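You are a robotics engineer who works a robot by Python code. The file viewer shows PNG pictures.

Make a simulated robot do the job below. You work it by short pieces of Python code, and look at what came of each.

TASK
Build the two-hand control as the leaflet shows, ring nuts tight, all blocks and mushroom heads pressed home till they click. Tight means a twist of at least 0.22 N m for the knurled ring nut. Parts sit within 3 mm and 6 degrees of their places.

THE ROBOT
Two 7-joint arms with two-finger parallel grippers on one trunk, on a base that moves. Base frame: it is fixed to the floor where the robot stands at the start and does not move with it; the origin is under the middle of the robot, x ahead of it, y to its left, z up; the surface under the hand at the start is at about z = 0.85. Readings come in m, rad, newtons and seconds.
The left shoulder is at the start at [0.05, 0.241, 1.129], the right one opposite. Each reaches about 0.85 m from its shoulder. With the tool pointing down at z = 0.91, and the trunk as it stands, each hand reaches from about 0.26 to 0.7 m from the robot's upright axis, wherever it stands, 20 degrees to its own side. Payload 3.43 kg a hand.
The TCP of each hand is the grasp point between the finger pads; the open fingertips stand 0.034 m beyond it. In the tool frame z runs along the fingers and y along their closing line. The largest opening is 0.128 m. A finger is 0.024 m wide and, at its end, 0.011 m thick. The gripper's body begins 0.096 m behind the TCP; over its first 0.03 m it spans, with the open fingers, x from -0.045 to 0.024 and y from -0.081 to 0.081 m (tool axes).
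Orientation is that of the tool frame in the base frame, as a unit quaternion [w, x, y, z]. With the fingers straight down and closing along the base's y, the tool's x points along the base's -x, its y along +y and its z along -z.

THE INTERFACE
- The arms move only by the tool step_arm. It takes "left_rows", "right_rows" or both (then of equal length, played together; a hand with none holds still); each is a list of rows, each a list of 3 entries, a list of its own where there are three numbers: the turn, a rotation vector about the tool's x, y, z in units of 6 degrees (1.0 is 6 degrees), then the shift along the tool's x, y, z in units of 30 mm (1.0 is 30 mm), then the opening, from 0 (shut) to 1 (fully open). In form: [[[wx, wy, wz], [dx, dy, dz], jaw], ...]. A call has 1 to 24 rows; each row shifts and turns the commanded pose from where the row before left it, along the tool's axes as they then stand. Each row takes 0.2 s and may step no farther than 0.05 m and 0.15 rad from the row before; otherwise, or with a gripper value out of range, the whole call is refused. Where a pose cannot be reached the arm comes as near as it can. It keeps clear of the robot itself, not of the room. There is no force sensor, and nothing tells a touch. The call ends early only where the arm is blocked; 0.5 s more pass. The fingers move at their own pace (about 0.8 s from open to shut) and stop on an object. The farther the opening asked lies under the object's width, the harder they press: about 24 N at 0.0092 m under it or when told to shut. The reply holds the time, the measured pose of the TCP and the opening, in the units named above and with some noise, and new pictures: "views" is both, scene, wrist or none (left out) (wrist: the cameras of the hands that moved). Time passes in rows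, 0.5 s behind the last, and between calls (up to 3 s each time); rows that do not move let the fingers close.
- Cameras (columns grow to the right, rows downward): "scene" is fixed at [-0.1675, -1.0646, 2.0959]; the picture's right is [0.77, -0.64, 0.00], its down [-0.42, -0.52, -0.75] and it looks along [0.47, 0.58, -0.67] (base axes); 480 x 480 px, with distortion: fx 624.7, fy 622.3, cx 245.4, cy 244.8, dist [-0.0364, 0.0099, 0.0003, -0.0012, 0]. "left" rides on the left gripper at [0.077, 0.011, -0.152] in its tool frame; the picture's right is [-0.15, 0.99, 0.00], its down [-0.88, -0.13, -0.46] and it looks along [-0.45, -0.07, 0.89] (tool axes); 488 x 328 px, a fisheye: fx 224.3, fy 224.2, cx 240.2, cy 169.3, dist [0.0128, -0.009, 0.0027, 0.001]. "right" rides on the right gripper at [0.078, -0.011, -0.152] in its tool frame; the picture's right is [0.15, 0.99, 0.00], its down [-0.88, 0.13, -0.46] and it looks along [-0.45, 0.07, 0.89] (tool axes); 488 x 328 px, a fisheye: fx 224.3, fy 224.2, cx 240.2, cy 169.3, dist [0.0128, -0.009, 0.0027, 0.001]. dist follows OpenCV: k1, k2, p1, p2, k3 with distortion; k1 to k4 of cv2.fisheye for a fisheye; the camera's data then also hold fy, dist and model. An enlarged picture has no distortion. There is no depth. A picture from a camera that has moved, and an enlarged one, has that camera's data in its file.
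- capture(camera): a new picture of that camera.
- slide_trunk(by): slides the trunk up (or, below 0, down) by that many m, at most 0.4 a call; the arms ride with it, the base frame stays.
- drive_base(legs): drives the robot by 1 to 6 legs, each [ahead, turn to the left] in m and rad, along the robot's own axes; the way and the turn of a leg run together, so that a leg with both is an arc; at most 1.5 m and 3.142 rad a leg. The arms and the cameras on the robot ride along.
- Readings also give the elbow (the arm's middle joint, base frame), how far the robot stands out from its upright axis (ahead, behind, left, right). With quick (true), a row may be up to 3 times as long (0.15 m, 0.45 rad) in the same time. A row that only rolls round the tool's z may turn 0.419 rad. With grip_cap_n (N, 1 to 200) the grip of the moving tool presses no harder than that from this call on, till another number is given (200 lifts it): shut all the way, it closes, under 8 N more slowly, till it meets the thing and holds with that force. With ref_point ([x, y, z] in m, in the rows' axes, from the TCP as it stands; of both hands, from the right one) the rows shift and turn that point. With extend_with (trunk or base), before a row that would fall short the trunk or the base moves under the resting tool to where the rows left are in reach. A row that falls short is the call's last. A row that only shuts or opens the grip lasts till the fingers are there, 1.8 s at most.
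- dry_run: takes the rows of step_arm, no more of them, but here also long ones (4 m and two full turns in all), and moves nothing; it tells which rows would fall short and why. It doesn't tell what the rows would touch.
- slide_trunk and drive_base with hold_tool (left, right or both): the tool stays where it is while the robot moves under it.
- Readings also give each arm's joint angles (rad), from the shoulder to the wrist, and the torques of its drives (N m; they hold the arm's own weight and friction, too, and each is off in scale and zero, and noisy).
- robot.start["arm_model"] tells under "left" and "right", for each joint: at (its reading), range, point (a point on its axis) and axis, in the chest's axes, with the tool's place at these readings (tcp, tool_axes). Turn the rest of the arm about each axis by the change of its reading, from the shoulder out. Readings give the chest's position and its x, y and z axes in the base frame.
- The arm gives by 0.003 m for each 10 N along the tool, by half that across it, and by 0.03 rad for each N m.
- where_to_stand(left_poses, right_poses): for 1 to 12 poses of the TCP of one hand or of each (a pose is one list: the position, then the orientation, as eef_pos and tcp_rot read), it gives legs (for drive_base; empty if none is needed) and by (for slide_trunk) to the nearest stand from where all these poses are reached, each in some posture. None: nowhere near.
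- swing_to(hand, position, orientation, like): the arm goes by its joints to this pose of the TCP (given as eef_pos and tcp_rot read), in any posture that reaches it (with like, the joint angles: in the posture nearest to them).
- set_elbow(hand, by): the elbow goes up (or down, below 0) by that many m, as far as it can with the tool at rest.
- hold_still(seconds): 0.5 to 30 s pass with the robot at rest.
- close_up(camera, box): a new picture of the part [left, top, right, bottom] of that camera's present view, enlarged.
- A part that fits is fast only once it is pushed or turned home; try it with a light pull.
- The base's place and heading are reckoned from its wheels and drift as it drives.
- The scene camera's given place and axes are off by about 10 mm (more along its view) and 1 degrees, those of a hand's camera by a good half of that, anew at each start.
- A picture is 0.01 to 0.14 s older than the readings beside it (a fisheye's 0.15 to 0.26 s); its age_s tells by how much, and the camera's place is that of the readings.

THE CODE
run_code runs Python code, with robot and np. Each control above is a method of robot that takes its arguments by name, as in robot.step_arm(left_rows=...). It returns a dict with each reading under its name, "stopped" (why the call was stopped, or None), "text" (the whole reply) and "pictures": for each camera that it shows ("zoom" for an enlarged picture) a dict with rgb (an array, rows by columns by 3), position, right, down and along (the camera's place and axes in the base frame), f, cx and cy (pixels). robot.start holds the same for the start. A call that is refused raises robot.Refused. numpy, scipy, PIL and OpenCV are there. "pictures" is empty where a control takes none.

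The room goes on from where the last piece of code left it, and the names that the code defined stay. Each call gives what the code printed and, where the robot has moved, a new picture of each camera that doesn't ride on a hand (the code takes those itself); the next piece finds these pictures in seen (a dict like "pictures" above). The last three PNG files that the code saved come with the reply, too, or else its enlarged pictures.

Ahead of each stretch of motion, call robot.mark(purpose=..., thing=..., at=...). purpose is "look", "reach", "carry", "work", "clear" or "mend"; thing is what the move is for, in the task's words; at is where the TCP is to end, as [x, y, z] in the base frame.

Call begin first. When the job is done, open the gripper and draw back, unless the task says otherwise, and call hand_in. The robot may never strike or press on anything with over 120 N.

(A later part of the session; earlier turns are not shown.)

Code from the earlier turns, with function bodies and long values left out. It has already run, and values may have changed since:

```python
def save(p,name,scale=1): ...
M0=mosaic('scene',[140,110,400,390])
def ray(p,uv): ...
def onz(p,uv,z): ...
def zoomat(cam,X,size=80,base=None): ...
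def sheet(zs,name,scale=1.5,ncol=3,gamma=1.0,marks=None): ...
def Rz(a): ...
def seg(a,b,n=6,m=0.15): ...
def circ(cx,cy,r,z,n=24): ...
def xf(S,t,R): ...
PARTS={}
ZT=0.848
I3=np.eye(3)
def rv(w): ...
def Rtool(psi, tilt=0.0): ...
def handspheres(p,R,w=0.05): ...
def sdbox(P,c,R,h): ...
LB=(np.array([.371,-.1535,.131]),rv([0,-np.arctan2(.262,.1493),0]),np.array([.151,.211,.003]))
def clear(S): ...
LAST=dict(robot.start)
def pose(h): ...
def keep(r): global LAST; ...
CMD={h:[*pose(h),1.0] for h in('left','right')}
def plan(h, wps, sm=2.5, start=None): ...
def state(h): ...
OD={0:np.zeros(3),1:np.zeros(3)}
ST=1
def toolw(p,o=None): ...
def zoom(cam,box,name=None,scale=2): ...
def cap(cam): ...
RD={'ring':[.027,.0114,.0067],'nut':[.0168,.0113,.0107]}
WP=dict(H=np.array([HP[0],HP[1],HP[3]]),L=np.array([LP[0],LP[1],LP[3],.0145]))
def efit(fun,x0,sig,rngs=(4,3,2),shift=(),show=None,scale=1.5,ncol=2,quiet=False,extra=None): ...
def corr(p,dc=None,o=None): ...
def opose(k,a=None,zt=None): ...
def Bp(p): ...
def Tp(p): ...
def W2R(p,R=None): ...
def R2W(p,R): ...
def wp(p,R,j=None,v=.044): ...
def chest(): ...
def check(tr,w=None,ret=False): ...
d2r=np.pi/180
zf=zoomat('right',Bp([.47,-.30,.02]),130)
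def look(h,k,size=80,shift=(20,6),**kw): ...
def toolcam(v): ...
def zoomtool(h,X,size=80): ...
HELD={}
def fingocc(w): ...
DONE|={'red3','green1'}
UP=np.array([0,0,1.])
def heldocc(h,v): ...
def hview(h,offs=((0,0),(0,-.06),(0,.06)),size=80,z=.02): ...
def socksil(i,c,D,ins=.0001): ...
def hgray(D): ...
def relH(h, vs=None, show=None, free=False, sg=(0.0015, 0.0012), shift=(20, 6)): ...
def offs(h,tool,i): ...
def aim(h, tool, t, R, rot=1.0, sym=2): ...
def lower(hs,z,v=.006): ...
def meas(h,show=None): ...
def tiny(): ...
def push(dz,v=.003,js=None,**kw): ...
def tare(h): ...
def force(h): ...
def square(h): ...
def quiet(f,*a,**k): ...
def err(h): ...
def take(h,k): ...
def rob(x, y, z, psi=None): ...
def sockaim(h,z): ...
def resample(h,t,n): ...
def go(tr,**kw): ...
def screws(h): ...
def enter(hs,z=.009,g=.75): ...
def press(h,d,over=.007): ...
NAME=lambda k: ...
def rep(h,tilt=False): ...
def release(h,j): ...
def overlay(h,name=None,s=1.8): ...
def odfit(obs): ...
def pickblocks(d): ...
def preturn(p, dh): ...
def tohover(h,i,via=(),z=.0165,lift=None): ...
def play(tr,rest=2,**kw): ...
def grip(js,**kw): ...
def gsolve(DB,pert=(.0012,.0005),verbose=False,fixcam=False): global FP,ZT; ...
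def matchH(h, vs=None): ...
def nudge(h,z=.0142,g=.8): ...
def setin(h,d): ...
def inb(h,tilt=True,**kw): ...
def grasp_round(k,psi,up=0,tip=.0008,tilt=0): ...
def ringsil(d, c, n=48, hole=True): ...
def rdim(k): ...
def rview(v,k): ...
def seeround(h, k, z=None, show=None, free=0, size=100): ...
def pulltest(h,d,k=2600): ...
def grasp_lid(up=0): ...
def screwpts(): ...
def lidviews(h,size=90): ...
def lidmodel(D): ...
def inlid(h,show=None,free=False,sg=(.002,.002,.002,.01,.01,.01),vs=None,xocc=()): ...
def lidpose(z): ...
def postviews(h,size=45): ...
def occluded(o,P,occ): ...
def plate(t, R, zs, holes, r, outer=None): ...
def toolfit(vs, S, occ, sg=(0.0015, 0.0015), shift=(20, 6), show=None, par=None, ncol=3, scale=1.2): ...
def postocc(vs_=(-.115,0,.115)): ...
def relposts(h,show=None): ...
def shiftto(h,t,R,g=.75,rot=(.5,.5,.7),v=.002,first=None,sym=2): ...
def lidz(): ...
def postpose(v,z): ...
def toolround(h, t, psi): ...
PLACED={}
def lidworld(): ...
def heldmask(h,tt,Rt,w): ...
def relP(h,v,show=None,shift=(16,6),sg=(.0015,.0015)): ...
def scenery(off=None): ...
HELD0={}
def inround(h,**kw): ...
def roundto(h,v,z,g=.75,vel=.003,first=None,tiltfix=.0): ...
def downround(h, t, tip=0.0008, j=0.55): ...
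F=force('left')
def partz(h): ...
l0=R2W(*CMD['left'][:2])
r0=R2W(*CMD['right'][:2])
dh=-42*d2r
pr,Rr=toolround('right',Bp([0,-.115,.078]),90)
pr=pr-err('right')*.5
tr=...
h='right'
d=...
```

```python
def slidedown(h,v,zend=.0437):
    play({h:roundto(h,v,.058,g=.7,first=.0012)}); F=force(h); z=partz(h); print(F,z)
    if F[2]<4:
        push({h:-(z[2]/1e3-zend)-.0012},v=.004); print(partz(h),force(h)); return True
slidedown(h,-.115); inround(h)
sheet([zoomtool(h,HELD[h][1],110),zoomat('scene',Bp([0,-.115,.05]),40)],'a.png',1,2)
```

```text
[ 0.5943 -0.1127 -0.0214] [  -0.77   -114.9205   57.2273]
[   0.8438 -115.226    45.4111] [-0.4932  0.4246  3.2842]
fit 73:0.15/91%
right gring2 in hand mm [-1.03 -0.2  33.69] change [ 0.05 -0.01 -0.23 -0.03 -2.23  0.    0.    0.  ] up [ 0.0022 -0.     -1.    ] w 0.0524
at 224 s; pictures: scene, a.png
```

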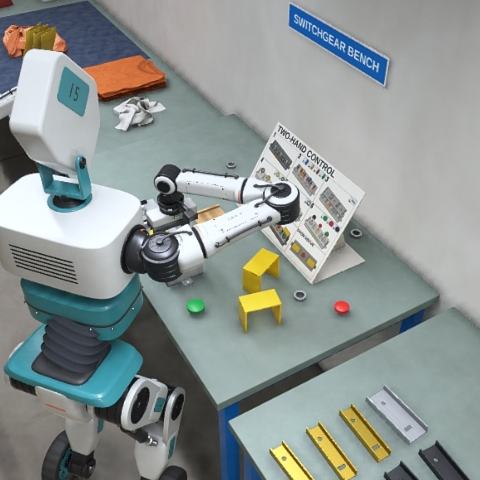

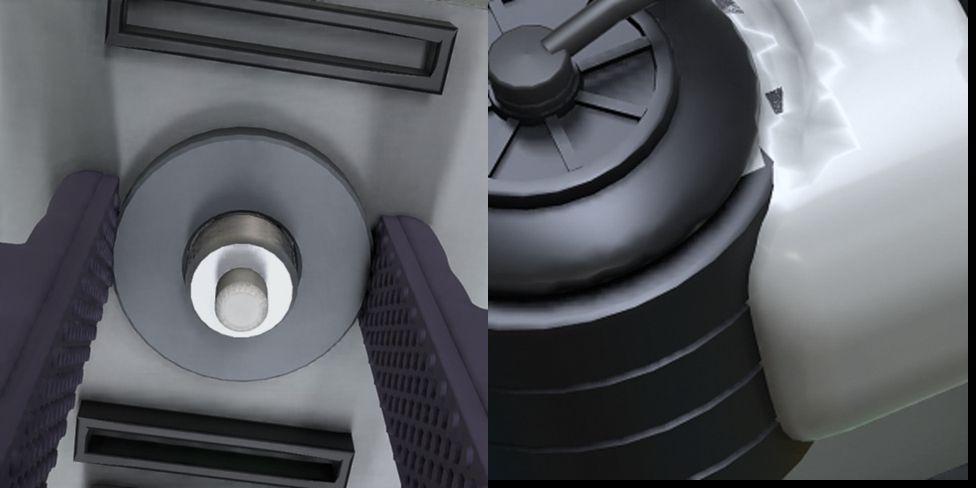

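```python
robot.mark(purpose='clear',thing='grey ring',at=(CMD['right'][0]+UP*.06).tolist()); grip({'right':.5}); HELD['right']=None; PLACED[(-.115,'ring')]=.0437
M=corr(M0); P=Tp(onz(M,[(1346,907),(1225,817)],ZT+.003)); print(P)
d_=ray(M,(1213,735))[0]@Rz(WP['H'][2]); o_=Tp(M['position']); Q=o_+d_*(P[1,1]-o_[1])/d_[1]; print('strut edge',Q)
print(Tp(onz(corr(zf),np.array([(263,96),(330,296),(590,296)])/1.3,ZT+.003)))
N3=Tp(opose('nut3')[0]); print(N3)
sl=(Q[0]-P[1,0])/(Q[2]-P[1,2]); print('slope',sl)
def fingerpts(p,R,w):
    L=[]
    for s in(-1,1):
        for z in np.linspace(.034,-.096,27):
            th=.011 if z>0 else .017
            for x in(-.012,0,.012):
                for y in(0,th): L.append([x,s*(w/2+y),z])
    for x in(-.024,.024):
        for y in np.linspace(-.058,.058,9):
            for z in(-.096,-.125,-.15): L.append([x,y,z])
    return np.array(L)@R.T+p
def strutd(X):
    a=(X[:,0]-(P[1,0]+sl*(X[:,2]-.003)))/np.hypot(1,sl); b=P[1,1]-X[:,1]; q=np.c_[a,b]; return (np.linalg.norm(np.maximum(q,0),axis=1)+np.minimum(q.max(1),0)).min()
def n3pose(psi,tilt,up=0,fwd=.003):
    R=Rtool(psi*d2r,tilt*d2r); hd=np.array([np.cos(psi*d2r),np.sin(psi*d2r),0]); corner=N3+hd*fwd+UP*.001
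    return corner-R@np.array([.012,0,.034+up]),R
o=Tp(R2W(chest()[0],I3)[0]); hd=LAST['robot x, y, heading'][2]+OD[ST][2]-WP['H'][2]; S0=o+Rz(hd)@[.05,-.241,0]; print(S0)
for psi in(60,65,70,75):
    for tilt in(40,45,50,55):
        p,R=n3pose(psi,tilt); X=fingerpts(p,R,.042); W=p-.236*R[:,2]; s=handspheres(p,R,.042)
        print(psi,tilt,'strut %.3f wall %.3f foot %.3f leaf %.3f reach %.3f (low trunk %.3f)'%(strutd(X),.585-X[:,0].max(),sdbox(X,np.array([.391,-.1535,.0015]),I3,np.array([.095,.211,.0015])).min(),clear(s)['leaf'],np.linalg.norm(W-S0),np.linalg.norm((W-S0)[:2])))
tiny()
```

```text
[[ 0.4834 -0.3653  0.003 ]
 [ 0.4728 -0.2826  0.003 ]]
strut edge [ 0.4575 -0.2826  0.0633]
[[ 0.4845 -0.3653  0.003 ]
 [ 0.4748 -0.2811  0.003 ]
 [ 0.3902 -0.281   0.003 ]]
[ 0.5329 -0.257   0.    ]
slope -0.25326789938130123
[-0.1185 -0.339   0.2801]
60 40 strut 0.012 wall 0.014 foot 0.018 leaf -0.009 reach 0.577 (low trunk 0.574)
60 45 strut 0.007 wall 0.014 foot 0.018 leaf 0.004 reach 0.572 (low trunk 0.566)
60 50 strut 0.009 wall 0.015 foot 0.017 leaf 0.018 reach 0.568 (low trunk 0.560)
60 55 strut 0.010 wall 0.016 foot 0.016 leaf 0.031 reach 0.567 (low trunk 0.555)
65 40 strut 0.015 wall 0.014 foot 0.017 leaf 0.003 reach 0.590 (low trunk 0.587)
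65 45 strut 0.012 wall 0.015 foot 0.017 leaf 0.017 reach 0.587 (low trunk 0.581)
65 50 strut 0.015 wall 0.015 foot 0.016 leaf 0.031 reach 0.584 (low trunk 0.576)
65 55 strut 0.014 wall 0.016 foot 0.015 leaf 0.039 reach 0.584 (low trunk 0.573)
70 40 strut 0.018 wall 0.015 foot 0.017 leaf 0.015 reach 0.604 (low trunk 0.600)
70 45 strut 0.019 wall 0.015 foot 0.016 leaf 0.029 reach 0.602 (low trunk 0.596)
70 50 strut 0.018 wall 0.016 foot 0.016 leaf 0.043 reach 0.601 (low trunk 0.593)
70 55 strut 0.017 wall 0.016 foot 0.015 leaf 0.046 reach 0.602 (low trunk 0.591)
75 40 strut 0.023 wall 0.010 foot 0.016 leaf 0.027 reach 0.617 (low trunk 0.614)
75 45 strut 0.023 wall 0.013 foot 0.016 leaf 0.041 reach 0.617 (low trunk 0.612)
75 50 strut 0.021 wall 0.015 foot 0.015 leaf 0.051 reach 0.618 (low trunk 0.610)
75 55 strut 0.020 wall 0.017 foot 0.015 leaf 0.055 reach 0.620 (low trunk 0.609)
at 224 s; pictures: scene, t.png
```

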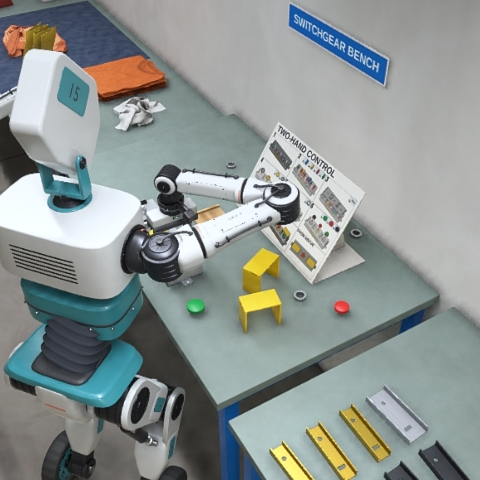

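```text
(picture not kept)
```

```python
def clear(S):
    X=S[:,:3]; r=S[:,3]; a=(X[:,0]-(.474-.253*(X[:,2]-.003)))/1.032; q=np.c_[a,abs(X[:,1]+.1535)-.129,.296+X[:,2]*.57-X[:,0],X[:,2]-.22]
    return dict(leaf=(sdbox(X,*LB)-r).min(),strut=(np.linalg.norm(np.maximum(q,0),axis=1)+np.minimum(q.max(1),0)-r).min(),wall=(.585-X[:,0]-r).min())
def n3w(up,psi=66,tilt=50):
    p,R=n3pose(psi,tilt,up,.0005); return Bp(p),Rz(WP['H'][2])@R
r0=R2W(*CMD['right'][:2]); pA,RA=n3w(.13); pB,_=n3w(.045); TB=WP['H'][2]
tr={'right':plan('right',[wp(r0[0]+UP*.075,None,None,.035),wp(Bp([.2,-.36,.17]),Rtool(TB+75*d2r,12*d2r),.4),wp(Bp([.42,-.45,.13]),Rtool(TB+66*d2r,42*d2r),.34),wp(pA,RA,.34),wp(pB,RA,.34,.025)])}
check(tr); print([Tp(R2W(p,R)[0]).round(3).tolist() for p,R,j in tr['right'][-10:]]); tiny()
```

```text
rows 24 near: {'right leaf': '0.012@20', 'right strut': '0.016@21', 'right wall': '0.028@23', 'right housing': '0.004@0', 'right guard1': '0.039@7', 'right lid': '-0.000@0'}
right ik err 0.0000 q end [ 1.65  1.29 -2.01  0.82  2.72 -0.96 -1.37] q7 range -1.37 0.74
every row is in reach
[[0.358, -0.425, 0.141], [0.396, -0.436, 0.134], [0.428, -0.429, 0.128], [0.455, -0.403, 0.122], [0.476, -0.374, 0.114], [0.491, -0.351, 0.103], [0.499, -0.334, 0.088], [0.506, -0.318, 0.073], [0.51, -0.308, 0.064], [0.512, -0.305, 0.061]]
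at 224 s; pictures: scene, t.png
```

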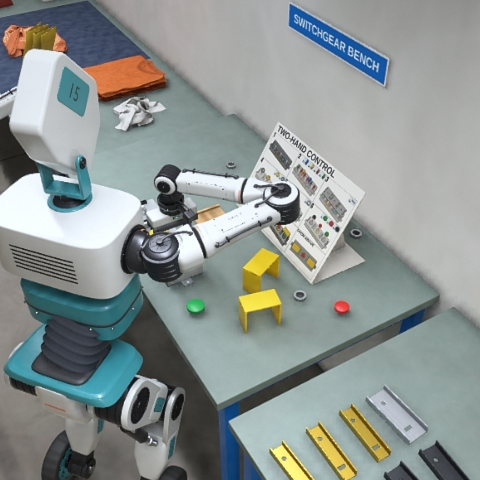

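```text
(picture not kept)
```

```python
pG,RA=n3w(0); bd=lambda *a:Rz(TB)@np.array(a,float)
pA=pG+bd(-.025,-.11,.03); pB=pG+bd(-.009,-.036,.018)
tr={'right':plan('right',[wp(r0[0]+UP*.075,None,None,.035),wp(Bp([.2,-.38,.17]),Rtool(TB+75*d2r,12*d2r),.4),wp(Bp([.41,-.47,.11]),Rtool(TB+66*d2r,45*d2r),.34),wp(pA,RA,.34),wp(pB,RA,.34,.025)])}
check(tr); print(min(strutd(fingerpts(Tp(R2W(p,R)[0]),Rz(-TB)@R2W(p,R)[1],j*.128)) for p,R,j in tr['right'])); tiny()
```

```text
rows 24 near: {'right leaf': '0.025@23', 'right strut': '0.019@22', 'right wall': '0.023@23', 'right housing': '0.004@0', 'right guard1': '0.039@7', 'right lid': '-0.000@0'}
right ik err 0.0000 q end [ 1.66  1.25 -2.13  0.74  2.86 -0.98 -1.45] q7 range -1.51 0.74
every row is in reach
-0.18939936317371306
at 224 s; pictures: scene, t.png
```

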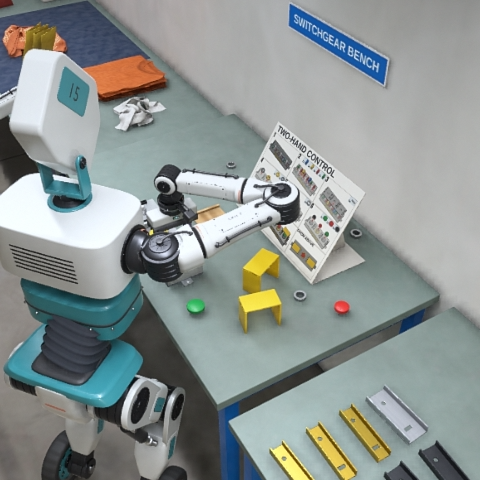

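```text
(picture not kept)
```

```python
tr={'right':plan('right',[wp(r0[0]+UP*.075,None,None,.035),wp(Bp([.2,-.38,.17]),Rtool(TB+75*d2r,12*d2r),.4),wp(Bp([.41,-.47,.11]),Rtool(TB+66*d2r,45*d2r),.34),wp(pA,RA,.34,.035)])}
robot.mark(purpose='reach',thing='ring nut',at=pG.tolist())
go(tr); state('right'); print(Tp(R2W(np.array(LAST['right_elbow']),I3)[0]))
z=look('right','nut3',70); zs=zoom('scene',[300,190,440,330]); a=cap('right')
sheet([z,zs,a['rgb']],'a.png',1.25,3)
```

```text
right p [ 0.962  -0.2902  0.9167] err mm [ 0.41 -0.45  3.73] rot mrad [ 0.6 -2.8  3.4] w 0.0443 q [ 1.65  1.35 -2.04  0.68  2.79 -1.13 -1.5 ] tau [ 7.96 -0.53  4.84 -1.12  0.85  0.14  0.  ]
[ 0.134  -0.5173  0.2777]
right nut3 fit 57:0.70/80%
at 230 s; pictures: scene, a.png
```

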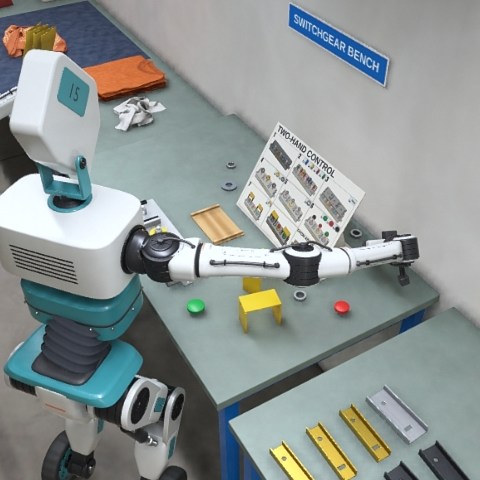

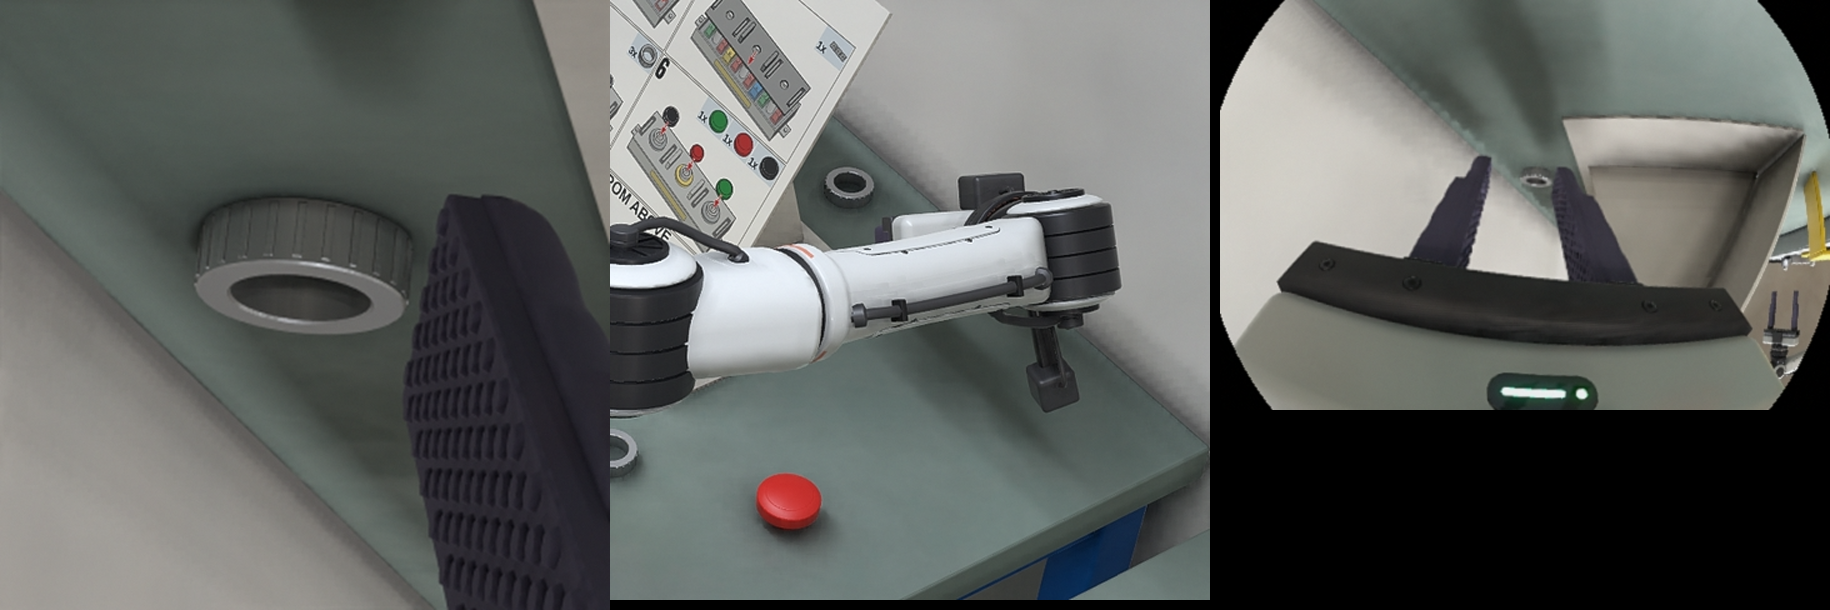

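```python
def nutmodel(d,c,n=64):
    ro,ri,h=d[:3]; b=.0007; S=[circ(0,0,ro-b-.0001,h,n),circ(0,0,ri+b*.8,h,n*3//4)]
    C=circ(0,0,ro,b*.5,n); side=((c[:2]-C[:,:2])*C[:,:2]).sum(1)>0; S.append(C[side])
    D=np.hypot(*c[:2]); a0=np.arctan2(c[1],c[0])
    if D>3*ro:
        for s in(-1,1): a=a0+s*np.arccos(ro/D); p=ro*np.array([np.cos(a),np.sin(a),0]); S.append(seg(p+[0,0,.001],p+[0,0,h-.001],6))
    return np.vstack(S)
def seenut(h,k,show=None,free=0,size=60,sg=(.002,.002,.0015)):
    z=zoomat(h,opose(k)[0]+UP*.005,size); c=corr(z); t0=opose(k)[0]; cl=c['position']-t0; d0=np.array(RD['nut']); tw,Rw=toolw(z); fo=[('b',tw+Rw@a[1],Rw,np.array(a[3])+.0005) for a in fingocc(z['w'])]
    x=efit(lambda x:[(z,c,xf(nutmodel(d0+x[3:],cl),t0+x[:3],I3),fo)],np.zeros(6),list(sg)+[0,free*.0005,free*.0005],shift=(20,6),show=show); print(k,'seen at (bench axes)',(x[:3]@Rz(TB)*1e3).round(2),x[3:]*1e3,'sd',(efit.sd*1e3).round(2)); return t0+x[:3]
RD['nut']=[.017,.0113,.0108]; tn=seenut('right','nut3','a.png',1); print(Tp(tn),N3)
```

```text
fit 119:0.38/88%
nut3 seen at (bench axes) [-0.46 -3.73  1.04] [ 0.      0.0124 -0.0488] sd [0.39 0.82 0.38 0.   0.09 0.09]
[ 0.5324 -0.2607  0.001 ] [ 0.5329 -0.257   0.    ]
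at 230 s; pictures: a.png
```

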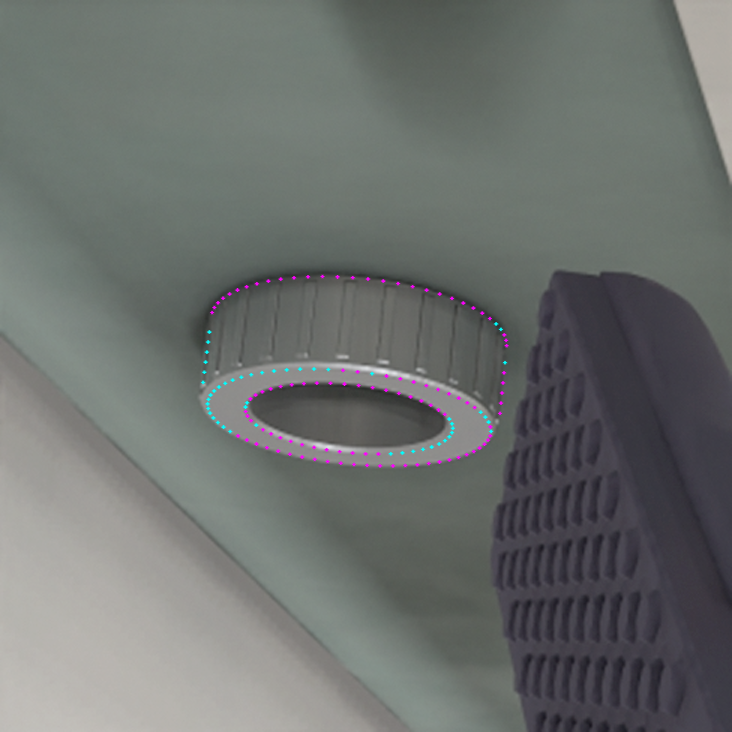

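```python
h='right'; e=R2W(*pose(h))[0]-R2W(*CMD[h][:2])[0]; dn=(tn-opose('nut3')[0])*[.7,.7,0]
pB=pG+bd(-.008,-.03,.012)+dn-e*.8
tr={h:plan(h,[wp(pB,RA,.34,.015)])}; check(tr); tare(h); go(tr); state(h); print(force(h))
tn=seenut(h,'nut3','a.png',0,70); tw,Rw=toolw(cap(h)); corner=tw+Rw@[.012,0,.034]; hdv=Rz(TB+66*d2r); print('corner vs nut (along, left, up)',((corner-tn)@hdv*1e3).round(2),'above bench',(corner[2]-ZT)*1e3)
```

```text
rows 8 near: {'right leaf': '0.028@7', 'right strut': '0.017@7', 'right wall': '0.023@7'}
right ik err 0.0000 q end [ 1.59  1.24 -2.04  0.74  2.84 -0.97 -1.45] q7 range -1.5 -1.45
every row is in reach
right p [ 0.9912 -0.2165  0.8942] err mm [ 0.17 -0.43  2.24] rot mrad [ 3.2 -2.3  3.6] w 0.0443 q [ 1.33  1.24 -1.55  0.72  2.55 -1.02 -1.36] tau [10.79  3.59  4.87 -0.6   0.58  0.17  0.04]
[ 2.7707  4.9475 -5.1564]
fit 117:0.33/94%
nut3 seen at (bench axes) [-1.11 -2.35  1.05] [0. 0. 0.] sd [0.15 0.28 0.12 0.   0.   0.  ]
corner vs nut (along, left, up) [-30.11  -5.57  11.27] above bench 12.322702734594127
at 232 s; pictures: scene, a.png
```

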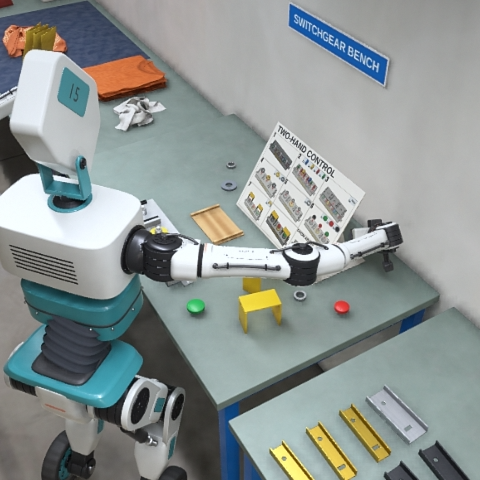

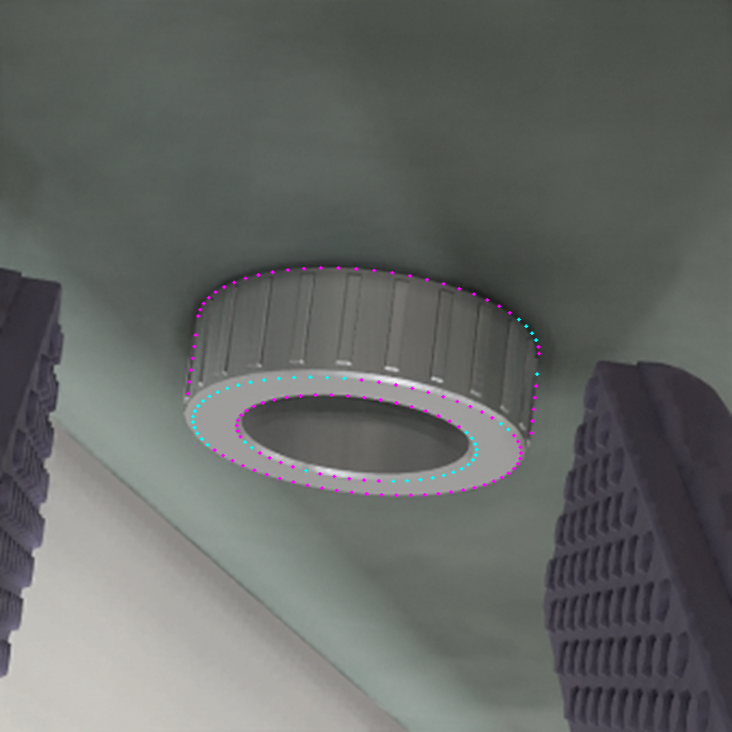

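```python
import inspect, types
names=[k for k,v in globals().items() if isinstance(v,types.FunctionType)]
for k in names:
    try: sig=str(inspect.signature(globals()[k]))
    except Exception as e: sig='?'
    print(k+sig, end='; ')
print()
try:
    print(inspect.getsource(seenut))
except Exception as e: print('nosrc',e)
print({k:(v if not isinstance(v,dict) else {a:np.round(b,4) if not isinstance(b,str) else b for a,b in v.items()}) for k,v in PARTS.items()})
print(ST,OD,TB,ZT)
tiny()
```

```text
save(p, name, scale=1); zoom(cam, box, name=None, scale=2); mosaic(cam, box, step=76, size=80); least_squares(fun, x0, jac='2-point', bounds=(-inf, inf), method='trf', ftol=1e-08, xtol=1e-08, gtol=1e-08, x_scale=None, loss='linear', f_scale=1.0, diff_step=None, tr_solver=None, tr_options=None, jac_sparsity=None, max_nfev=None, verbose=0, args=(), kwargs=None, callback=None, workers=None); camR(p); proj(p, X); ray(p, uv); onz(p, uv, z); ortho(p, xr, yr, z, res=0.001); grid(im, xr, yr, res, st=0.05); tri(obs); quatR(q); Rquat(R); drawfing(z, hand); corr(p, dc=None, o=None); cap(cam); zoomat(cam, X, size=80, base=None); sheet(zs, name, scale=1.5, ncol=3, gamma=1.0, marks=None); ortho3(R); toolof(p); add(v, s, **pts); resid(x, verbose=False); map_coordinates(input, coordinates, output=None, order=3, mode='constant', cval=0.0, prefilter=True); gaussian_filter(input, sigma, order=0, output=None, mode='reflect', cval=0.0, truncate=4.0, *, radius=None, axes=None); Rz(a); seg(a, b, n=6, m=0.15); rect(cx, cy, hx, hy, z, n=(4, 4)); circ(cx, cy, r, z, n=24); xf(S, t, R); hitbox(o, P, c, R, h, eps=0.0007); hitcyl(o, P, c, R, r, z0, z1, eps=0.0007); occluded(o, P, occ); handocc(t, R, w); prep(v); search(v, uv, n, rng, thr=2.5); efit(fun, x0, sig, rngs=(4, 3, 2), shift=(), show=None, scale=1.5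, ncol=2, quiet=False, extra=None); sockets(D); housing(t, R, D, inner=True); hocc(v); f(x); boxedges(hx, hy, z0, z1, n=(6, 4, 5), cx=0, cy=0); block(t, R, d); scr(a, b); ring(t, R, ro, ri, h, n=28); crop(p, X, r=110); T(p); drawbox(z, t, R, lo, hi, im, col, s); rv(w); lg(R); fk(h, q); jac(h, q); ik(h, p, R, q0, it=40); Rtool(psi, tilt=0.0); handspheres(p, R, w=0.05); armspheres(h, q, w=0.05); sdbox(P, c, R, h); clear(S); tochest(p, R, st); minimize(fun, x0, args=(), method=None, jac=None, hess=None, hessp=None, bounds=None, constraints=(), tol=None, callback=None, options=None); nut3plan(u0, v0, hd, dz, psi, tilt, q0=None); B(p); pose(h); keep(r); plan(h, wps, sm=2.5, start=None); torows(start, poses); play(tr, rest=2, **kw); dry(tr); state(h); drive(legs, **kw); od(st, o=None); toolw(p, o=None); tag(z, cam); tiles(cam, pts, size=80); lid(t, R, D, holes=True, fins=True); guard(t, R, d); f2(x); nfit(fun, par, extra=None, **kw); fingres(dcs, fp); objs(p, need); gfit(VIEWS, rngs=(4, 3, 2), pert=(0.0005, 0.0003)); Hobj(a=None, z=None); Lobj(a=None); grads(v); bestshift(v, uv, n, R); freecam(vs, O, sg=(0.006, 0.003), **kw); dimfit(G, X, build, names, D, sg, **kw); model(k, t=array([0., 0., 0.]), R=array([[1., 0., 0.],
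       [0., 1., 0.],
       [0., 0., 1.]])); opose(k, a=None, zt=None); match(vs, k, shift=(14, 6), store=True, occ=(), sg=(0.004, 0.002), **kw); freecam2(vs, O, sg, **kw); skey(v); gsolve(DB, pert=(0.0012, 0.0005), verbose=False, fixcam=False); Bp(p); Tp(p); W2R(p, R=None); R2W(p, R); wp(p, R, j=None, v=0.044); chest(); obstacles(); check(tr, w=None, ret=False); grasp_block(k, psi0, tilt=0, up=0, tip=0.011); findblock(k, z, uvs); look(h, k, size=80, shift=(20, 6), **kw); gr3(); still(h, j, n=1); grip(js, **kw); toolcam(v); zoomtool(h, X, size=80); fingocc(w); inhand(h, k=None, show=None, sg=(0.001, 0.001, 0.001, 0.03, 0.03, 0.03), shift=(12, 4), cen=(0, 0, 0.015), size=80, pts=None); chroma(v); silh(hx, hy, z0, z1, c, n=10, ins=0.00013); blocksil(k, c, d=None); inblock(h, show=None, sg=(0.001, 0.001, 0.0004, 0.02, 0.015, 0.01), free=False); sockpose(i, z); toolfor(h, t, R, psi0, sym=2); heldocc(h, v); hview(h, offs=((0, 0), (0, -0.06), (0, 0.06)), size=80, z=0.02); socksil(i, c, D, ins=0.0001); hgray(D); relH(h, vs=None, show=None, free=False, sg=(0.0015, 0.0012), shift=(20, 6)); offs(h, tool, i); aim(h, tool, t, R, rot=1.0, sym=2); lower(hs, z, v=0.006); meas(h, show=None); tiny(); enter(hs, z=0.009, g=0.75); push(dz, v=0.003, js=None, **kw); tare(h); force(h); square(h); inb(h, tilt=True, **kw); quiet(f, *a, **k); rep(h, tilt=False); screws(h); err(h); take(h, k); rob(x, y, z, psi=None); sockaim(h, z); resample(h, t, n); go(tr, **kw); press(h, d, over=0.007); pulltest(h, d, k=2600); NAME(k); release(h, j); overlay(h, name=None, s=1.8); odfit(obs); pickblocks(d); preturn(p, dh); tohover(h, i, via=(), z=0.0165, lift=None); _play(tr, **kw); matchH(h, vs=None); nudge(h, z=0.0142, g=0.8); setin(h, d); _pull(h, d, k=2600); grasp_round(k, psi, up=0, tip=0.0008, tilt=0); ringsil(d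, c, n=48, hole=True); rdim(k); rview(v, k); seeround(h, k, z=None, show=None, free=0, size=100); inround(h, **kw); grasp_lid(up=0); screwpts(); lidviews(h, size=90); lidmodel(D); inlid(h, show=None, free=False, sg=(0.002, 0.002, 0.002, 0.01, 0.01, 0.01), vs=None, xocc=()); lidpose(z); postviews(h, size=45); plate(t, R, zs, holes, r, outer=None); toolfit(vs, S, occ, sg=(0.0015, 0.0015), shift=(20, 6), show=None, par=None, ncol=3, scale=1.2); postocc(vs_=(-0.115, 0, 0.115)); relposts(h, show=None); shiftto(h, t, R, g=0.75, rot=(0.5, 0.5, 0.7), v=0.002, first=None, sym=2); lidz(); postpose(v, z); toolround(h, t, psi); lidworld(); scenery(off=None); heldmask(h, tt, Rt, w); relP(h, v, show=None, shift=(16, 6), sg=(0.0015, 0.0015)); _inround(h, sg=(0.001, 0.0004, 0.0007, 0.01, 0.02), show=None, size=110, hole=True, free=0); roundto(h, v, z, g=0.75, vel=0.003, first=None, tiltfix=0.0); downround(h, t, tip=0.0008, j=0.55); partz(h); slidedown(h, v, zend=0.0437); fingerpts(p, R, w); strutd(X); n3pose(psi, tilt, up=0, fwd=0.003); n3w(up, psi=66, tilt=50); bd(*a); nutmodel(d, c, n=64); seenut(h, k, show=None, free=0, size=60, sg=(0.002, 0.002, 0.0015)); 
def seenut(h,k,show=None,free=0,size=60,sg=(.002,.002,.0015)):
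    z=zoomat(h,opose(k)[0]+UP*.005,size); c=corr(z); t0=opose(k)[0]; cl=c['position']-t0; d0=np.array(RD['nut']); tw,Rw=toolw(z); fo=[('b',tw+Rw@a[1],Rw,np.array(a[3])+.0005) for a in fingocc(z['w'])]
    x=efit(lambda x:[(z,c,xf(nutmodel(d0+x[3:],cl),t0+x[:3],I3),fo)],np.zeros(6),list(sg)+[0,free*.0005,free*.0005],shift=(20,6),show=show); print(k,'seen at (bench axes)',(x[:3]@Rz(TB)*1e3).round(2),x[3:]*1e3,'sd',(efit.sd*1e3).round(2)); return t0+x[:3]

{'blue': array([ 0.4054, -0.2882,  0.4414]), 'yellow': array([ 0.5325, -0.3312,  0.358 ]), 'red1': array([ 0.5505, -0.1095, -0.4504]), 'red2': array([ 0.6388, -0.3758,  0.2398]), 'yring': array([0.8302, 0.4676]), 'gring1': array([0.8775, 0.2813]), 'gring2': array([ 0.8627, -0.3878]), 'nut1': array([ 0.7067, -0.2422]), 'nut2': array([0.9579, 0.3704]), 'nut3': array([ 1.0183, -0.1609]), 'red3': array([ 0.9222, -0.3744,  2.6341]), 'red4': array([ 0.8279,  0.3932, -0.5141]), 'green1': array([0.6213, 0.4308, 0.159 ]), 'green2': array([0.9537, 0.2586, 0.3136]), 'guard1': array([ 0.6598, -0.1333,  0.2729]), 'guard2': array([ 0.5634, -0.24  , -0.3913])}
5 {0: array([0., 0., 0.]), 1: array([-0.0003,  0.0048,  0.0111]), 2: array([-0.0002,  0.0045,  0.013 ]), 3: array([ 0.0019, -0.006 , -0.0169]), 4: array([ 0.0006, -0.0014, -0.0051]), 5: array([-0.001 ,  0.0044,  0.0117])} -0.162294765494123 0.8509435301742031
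at 232 s; pictures: t.png
```

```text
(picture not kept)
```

```python
tn=seenut('right','nut3',show='a.png',size=90)
p=cap('right'); save(p,'b.png',2); save(cap('scene'),'c.png',2)
tw,Rw=toolw(p); cn=tw+Rw@[.012,0,.034]; hdv=Rz(TB+66*d2r); print((cn-tn)@hdv*1e3, cn[2]-ZT)
state('right'); state('left')
```

```text
fit 117:0.21/95%
nut3 seen at (bench axes) [-0.95 -2.01  0.86] [0. 0. 0.] sd [0.19 0.33 0.15 0.   0.   0.  ]
[-30.4848  -5.5585  11.4597] 0.012322702734594126
right p [ 0.9912 -0.2165  0.8942] err mm [ 0.17 -0.43  2.24] rot mrad [ 3.2 -2.3  3.6] w 0.0443 q [ 1.33  1.24 -1.55  0.72  2.55 -1.02 -1.36] tau [10.79  3.59  4.87 -0.6   0.58  0.17  0.04]
left p [0.4229 0.571  1.0122] err mm [-1.02 -0.01  1.27] rot mrad [-0.6 -5.6  4.7] w 0.0769 q [ 1.82  1.09 -1.52  1.7   1.72 -1.82 -0.61] tau [10.47 -2.05  6.1  -0.44 -0.03 -0.07 -0.06]
at 232 s; pictures: a.png, b.png, c.png
```

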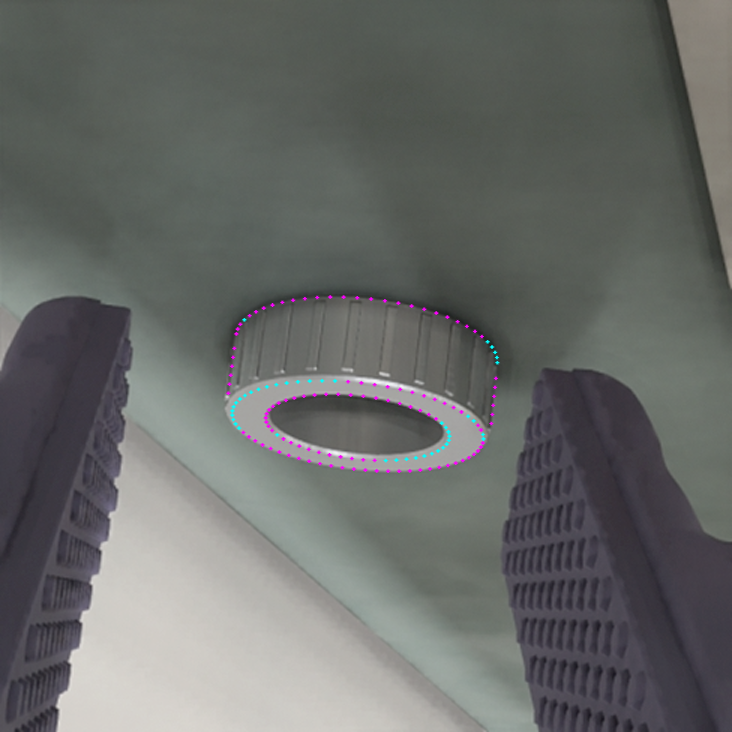

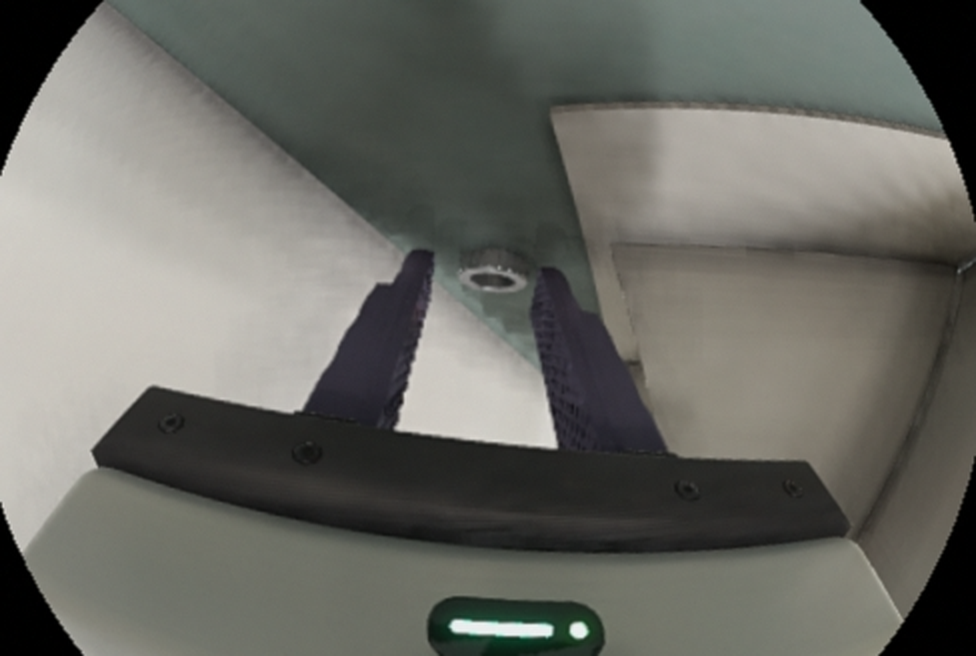

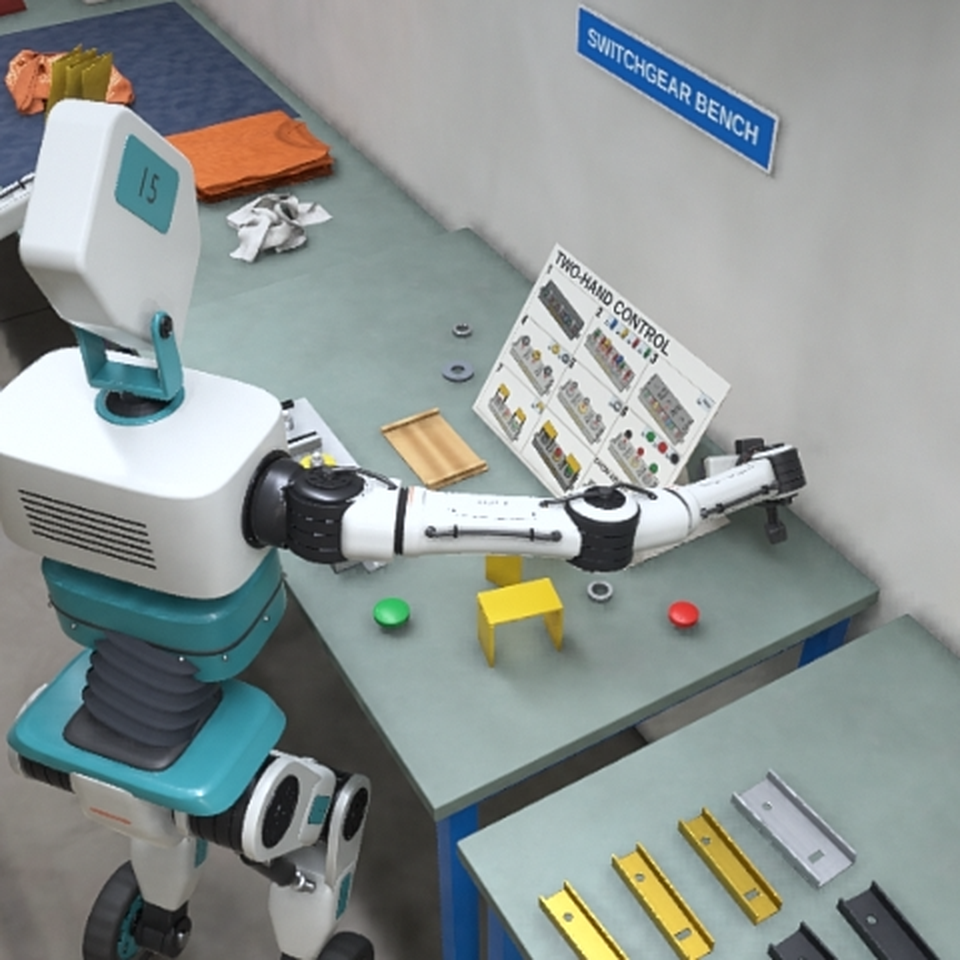

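```python
c=R2W(*CMD['right'][:2])[0]
d1=hdv@np.array([.008,.0052,-.002]); d2=hdv@np.array([.031,.0054,-.0093])
robot.mark(purpose='reach',thing='ring nut',at=W2R(c+d2)[0].tolist())
tr={'right':plan('right',[wp(c+d1,None,None,.005),wp(c+d2,None,None,.006)],sm=1.5)}
check(tr); tare('right'); play(tr); print(force('right'))
tn=seenut('right','nut3',show='a.png',size=90)
p=cap('right'); tw,Rw=toolw(p); cn=tw+Rw@[.012,0,.034]; print((cn-tn)@hdv*1e3, cn[2]-ZT); state('right')
```

```text
rows 8 near: {'right leaf': '0.026@2', 'right strut': '0.011@5', 'right wall': '0.015@7'}
right ik err 0.0000 q end [ 1.31  1.19 -1.56  0.71  2.55 -0.97 -1.34] q7 range -1.35 -1.33
every row is in reach
[ 0.1888  0.6675 -0.5801]
fit 126:0.37/91%
nut3 seen at (bench axes) [-1.52 -1.55 -0.25] [0. 0. 0.] sd [0.15 0.26 0.12 0.   0.   0.  ]
[0.7488 0.2389 4.1512] 0.0038964046108961314
right p [ 1.0033 -0.1867  0.8858] err mm [-0.57  0.59  3.12] rot mrad [ 1.7 -3.5  2.5] w 0.0443 q [ 1.32  1.18 -1.54  0.69  2.53 -0.98 -1.33] tau [10.68  4.6   4.77  0.06  0.69  0.3  -0.04]
at 234 s; pictures: scene, a.png
```

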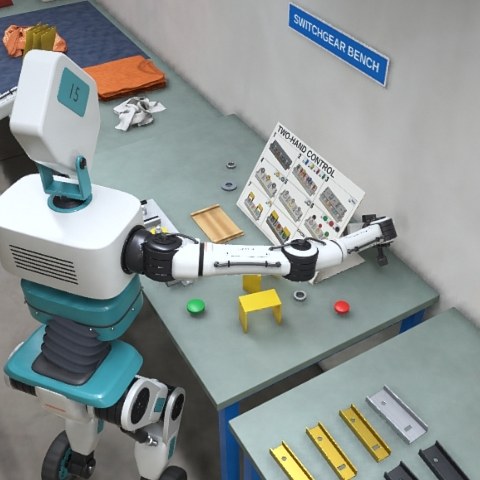

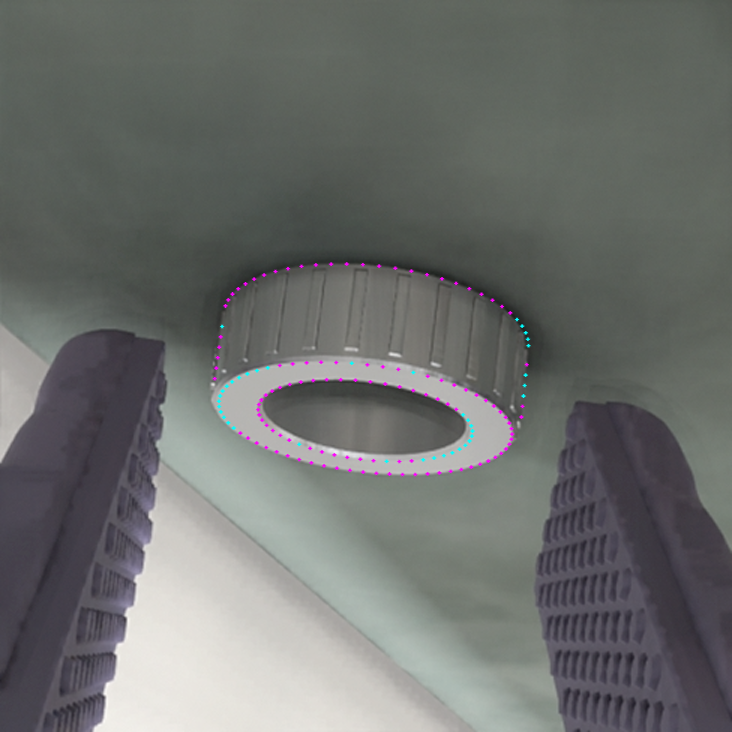

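```python
push({'right':-.003},v=.002); print(force('right'))
tn=seenut('right','nut3',size=90)
p=cap('right'); tw,Rw=toolw(p); cn=tw+Rw@[.012,0,.034]; dd=(cn-tn)@hdv*1e3; print(dd, cn[2]-ZT); state('right')
if dd[2]<2.2 and abs(dd[1])<1.5 and abs(dd[0]-.5)<2:
    grip({'right':0},grip_cap_n=200); keep(robot.hold_still(seconds=.5)); state('right'); print(force('right'))
tn=seenut('right','nut3',show='a.png',size=90)
```

```text
[ 0.1773  0.4393 -0.8057]
fit 124:0.35/88%
nut3 seen at (bench axes) [-1.12 -1.73  0.83] [0. 0. 0.] sd [0.15 0.26 0.12 0.   0.   0.  ]
[1.3778 0.4569 0.0303] 0.0008642420100883896
right p [ 1.0039 -0.1864  0.8828] err mm [0.04 0.93 3.09] rot mrad [ 2.9 -2.2  4.8] w 0.0443 q [ 1.31  1.17 -1.53  0.68  2.54 -0.98 -1.34] tau [11.31  4.26  4.75  0.    0.62  0.26 -0.02]
right p [ 1.0039 -0.1863  0.8828] err mm [0.05 1.03 3.1 ] rot mrad [ 2.9 -2.2  4.8] w 0.0327 q [ 1.31  1.17 -1.53  0.68  2.54 -0.98 -1.34] tau [11.68  4.13  4.72 -0.11  0.7   0.23 -0.03]
[ 0.2921  0.3385 -1.2384]
fit 121:0.33/90%
nut3 seen at (bench axes) [-1.35 -1.4   0.9 ] [0. 0. 0.] sd [0.16 0.27 0.12 0.   0.   0.  ]
at 236 s; pictures: scene, a.png
```

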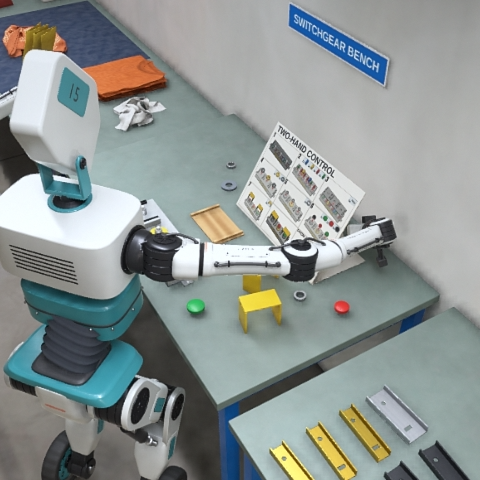

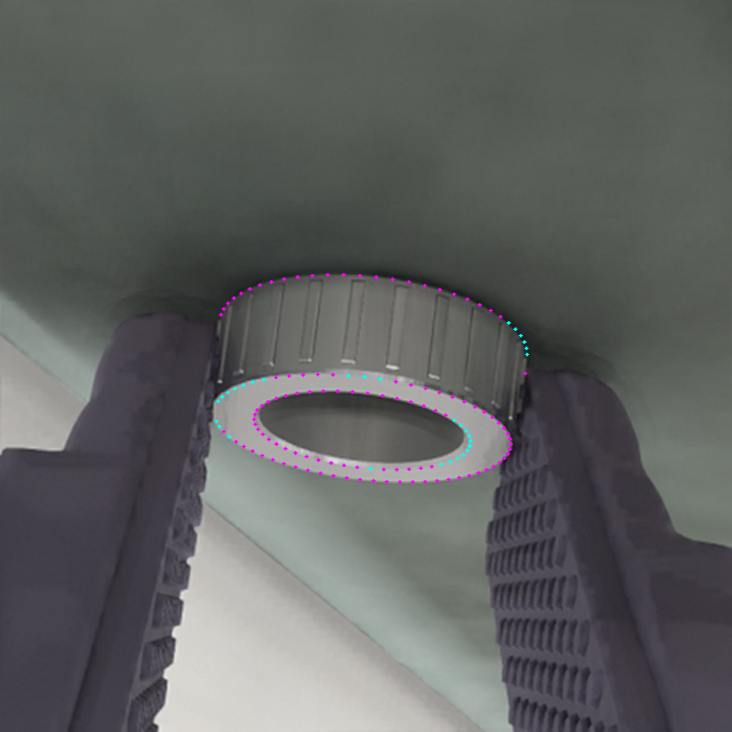

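```python
tw,Rw=toolw(cap('right')); HELD['right']=['nut3',Rw.T@(tn-tw),Rw.T@I3]; DONE.add('nut3'); HELD0['right']=list(HELD['right']); print(HELD['right'])
def innut(h,show=None,sg=(.001,.0004,.001,.01,.02),size=80,free=0,quiet=False):
    k,t0,R0=HELD[h]; v=zoomtool(h,t0+R0[:,2]*.005,size); cam=toolcam(v); fo=[('b',a[1],a[2],np.array(a[3])+.0005) for a in fingocc(v['w'])]; cl=R0.T@(cam['position']-t0); d0=np.array(RD['nut'])
    P=lambda x:(t0+x[:3],rv([x[3],x[4],0])@R0)
    x=efit(lambda x:[(v,cam,xf(nutmodel(d0+x[5:],cl),*P(x)),fo)],np.zeros(8),list(sg)+[0,free*.0004,free*.0005],shift=(12,4),show=show,quiet=quiet); t,R=P(x); HELD[h]=[k,t,R]
    print(h,k,'in hand mm',(t*1e3).round(2),'change',(x*1e3).round(2),'sd',(efit.sd*1e3).round(2),'up',R[:,2].round(4),'w',v['w'])
innut('right')
dh=-42*d2r
c=R2W(*CMD['right'][:2])[0]
pE=preturn(Bp([.03,-.21,.16]),dh); RE=Rz(-dh)@Rtool(TB+100*d2r,50*d2r); print(Tp(pE))
W=[wp(c+bd(-.002,-.006,.008),None,None,.008),wp(pG+bd(-.009,-.036,.018),RA,None,.014),wp(pG+bd(-.025,-.11,.03),RA,None,.025),wp(Bp([.41,-.47,.11]),Rtool(TB+66*d2r,45*d2r),None,.04),wp(Bp([.2,-.38,.17]),Rtool(TB+80*d2r,45*d2r)),wp(pE,RE)]
tr={'right':plan('right',W)}; check(tr)
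```

```text
['nut3', array([ 0.0128, -0.0002,  0.033 ]), array([[-0.3486, -0.5367, -0.7684],
       [-0.8384,  0.545 , -0.0002],
       [ 0.4189,  0.6442, -0.64  ]])]
fit 119:0.38/85%
right nut3 in hand mm [12.73 -0.12 33.08] change [-0.07  0.03  0.06  0.24 -2.78  0.    0.    0.  ] sd [0.14 0.05 0.38 4.02 2.33 0.   0.   0.  ] up [-0.7666 -0.0001 -0.6421] w 0.0327
[-0.0405  0.0237  0.16  ]
rows 29 near: {'right leaf': '0.026@3', 'right strut': '0.026@0', 'right wall': '0.027@0'}
right ik err 0.0000 q end [ 1.38  0.83 -1.24  2.11  2.02 -1.05 -0.61] q7 range -1.41 -0.59
every row is in reach
at 236 s; pictures: scene, 1341_zoom.png
```

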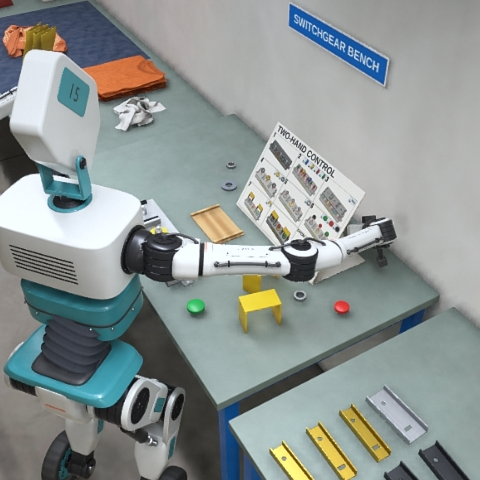

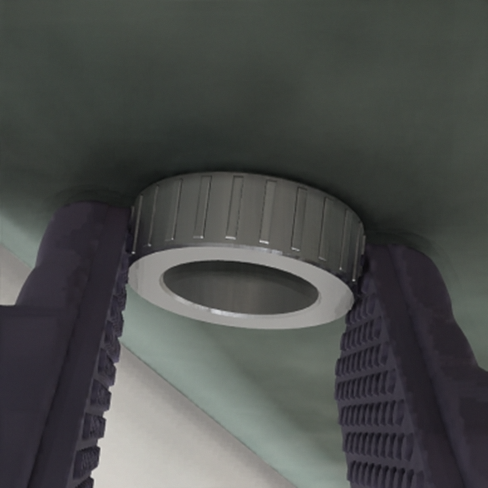

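```python
robot.mark(purpose='carry',thing='ring nut',at=W2R(pE)[0].tolist())
play({'right':plan('right',W[:2],sm=1.5)},rest=1); t_before=HELD['right'][1].copy()
innut('right',show='a.png')
if np.linalg.norm(HELD['right'][1]-t_before)<.0015 and LAST['right_grip_width']>.031:
    tr={'right':plan('right',W[2:])}; check(tr); go(tr,rest=0); state('right'); innut('right',show='a.png')
```

```text
fit 110:0.37/90%
right nut3 in hand mm [12.43 -0.16 33.87] change [-0.3  -0.03  0.79 -5.97 -0.12  0.    0.    0.  ] sd [0.14 0.05 0.39 4.4  2.54 0.   0.   0.  ] up [-0.7665 -0.0039 -0.6422] w 0.0327
rows 26 near: {'right leaf': '0.026@0', 'right strut': '0.040@0', 'right wall': '0.035@0'}
right ik err 0.0000 q end [ 1.36  0.82 -1.22  2.11  2.01 -1.07 -0.6 ] q7 range -1.4 -0.58
every row is in reach
right p [0.4993 0.2068 1.0138] err mm [0.24 2.11 2.85] rot mrad [1.7 2.6 2.8] w 0.0327 q [ 1.36  0.81 -1.22  2.09  2.02 -1.07 -0.62] tau [11.06  1.23  6.62  1.05  0.42  0.87  0.  ]
fit 126:0.49/85%
right nut3 in hand mm [12.69 -0.14 33.16] change [ 0.26  0.02 -0.71  2.02 -1.78  0.    0.    0.  ] sd [0.15 0.05 0.41 4.13 2.27 0.   0.   0.  ] up [-0.7654 -0.0026 -0.6436] w 0.0327
at 243 s; pictures: scene, a.png
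```

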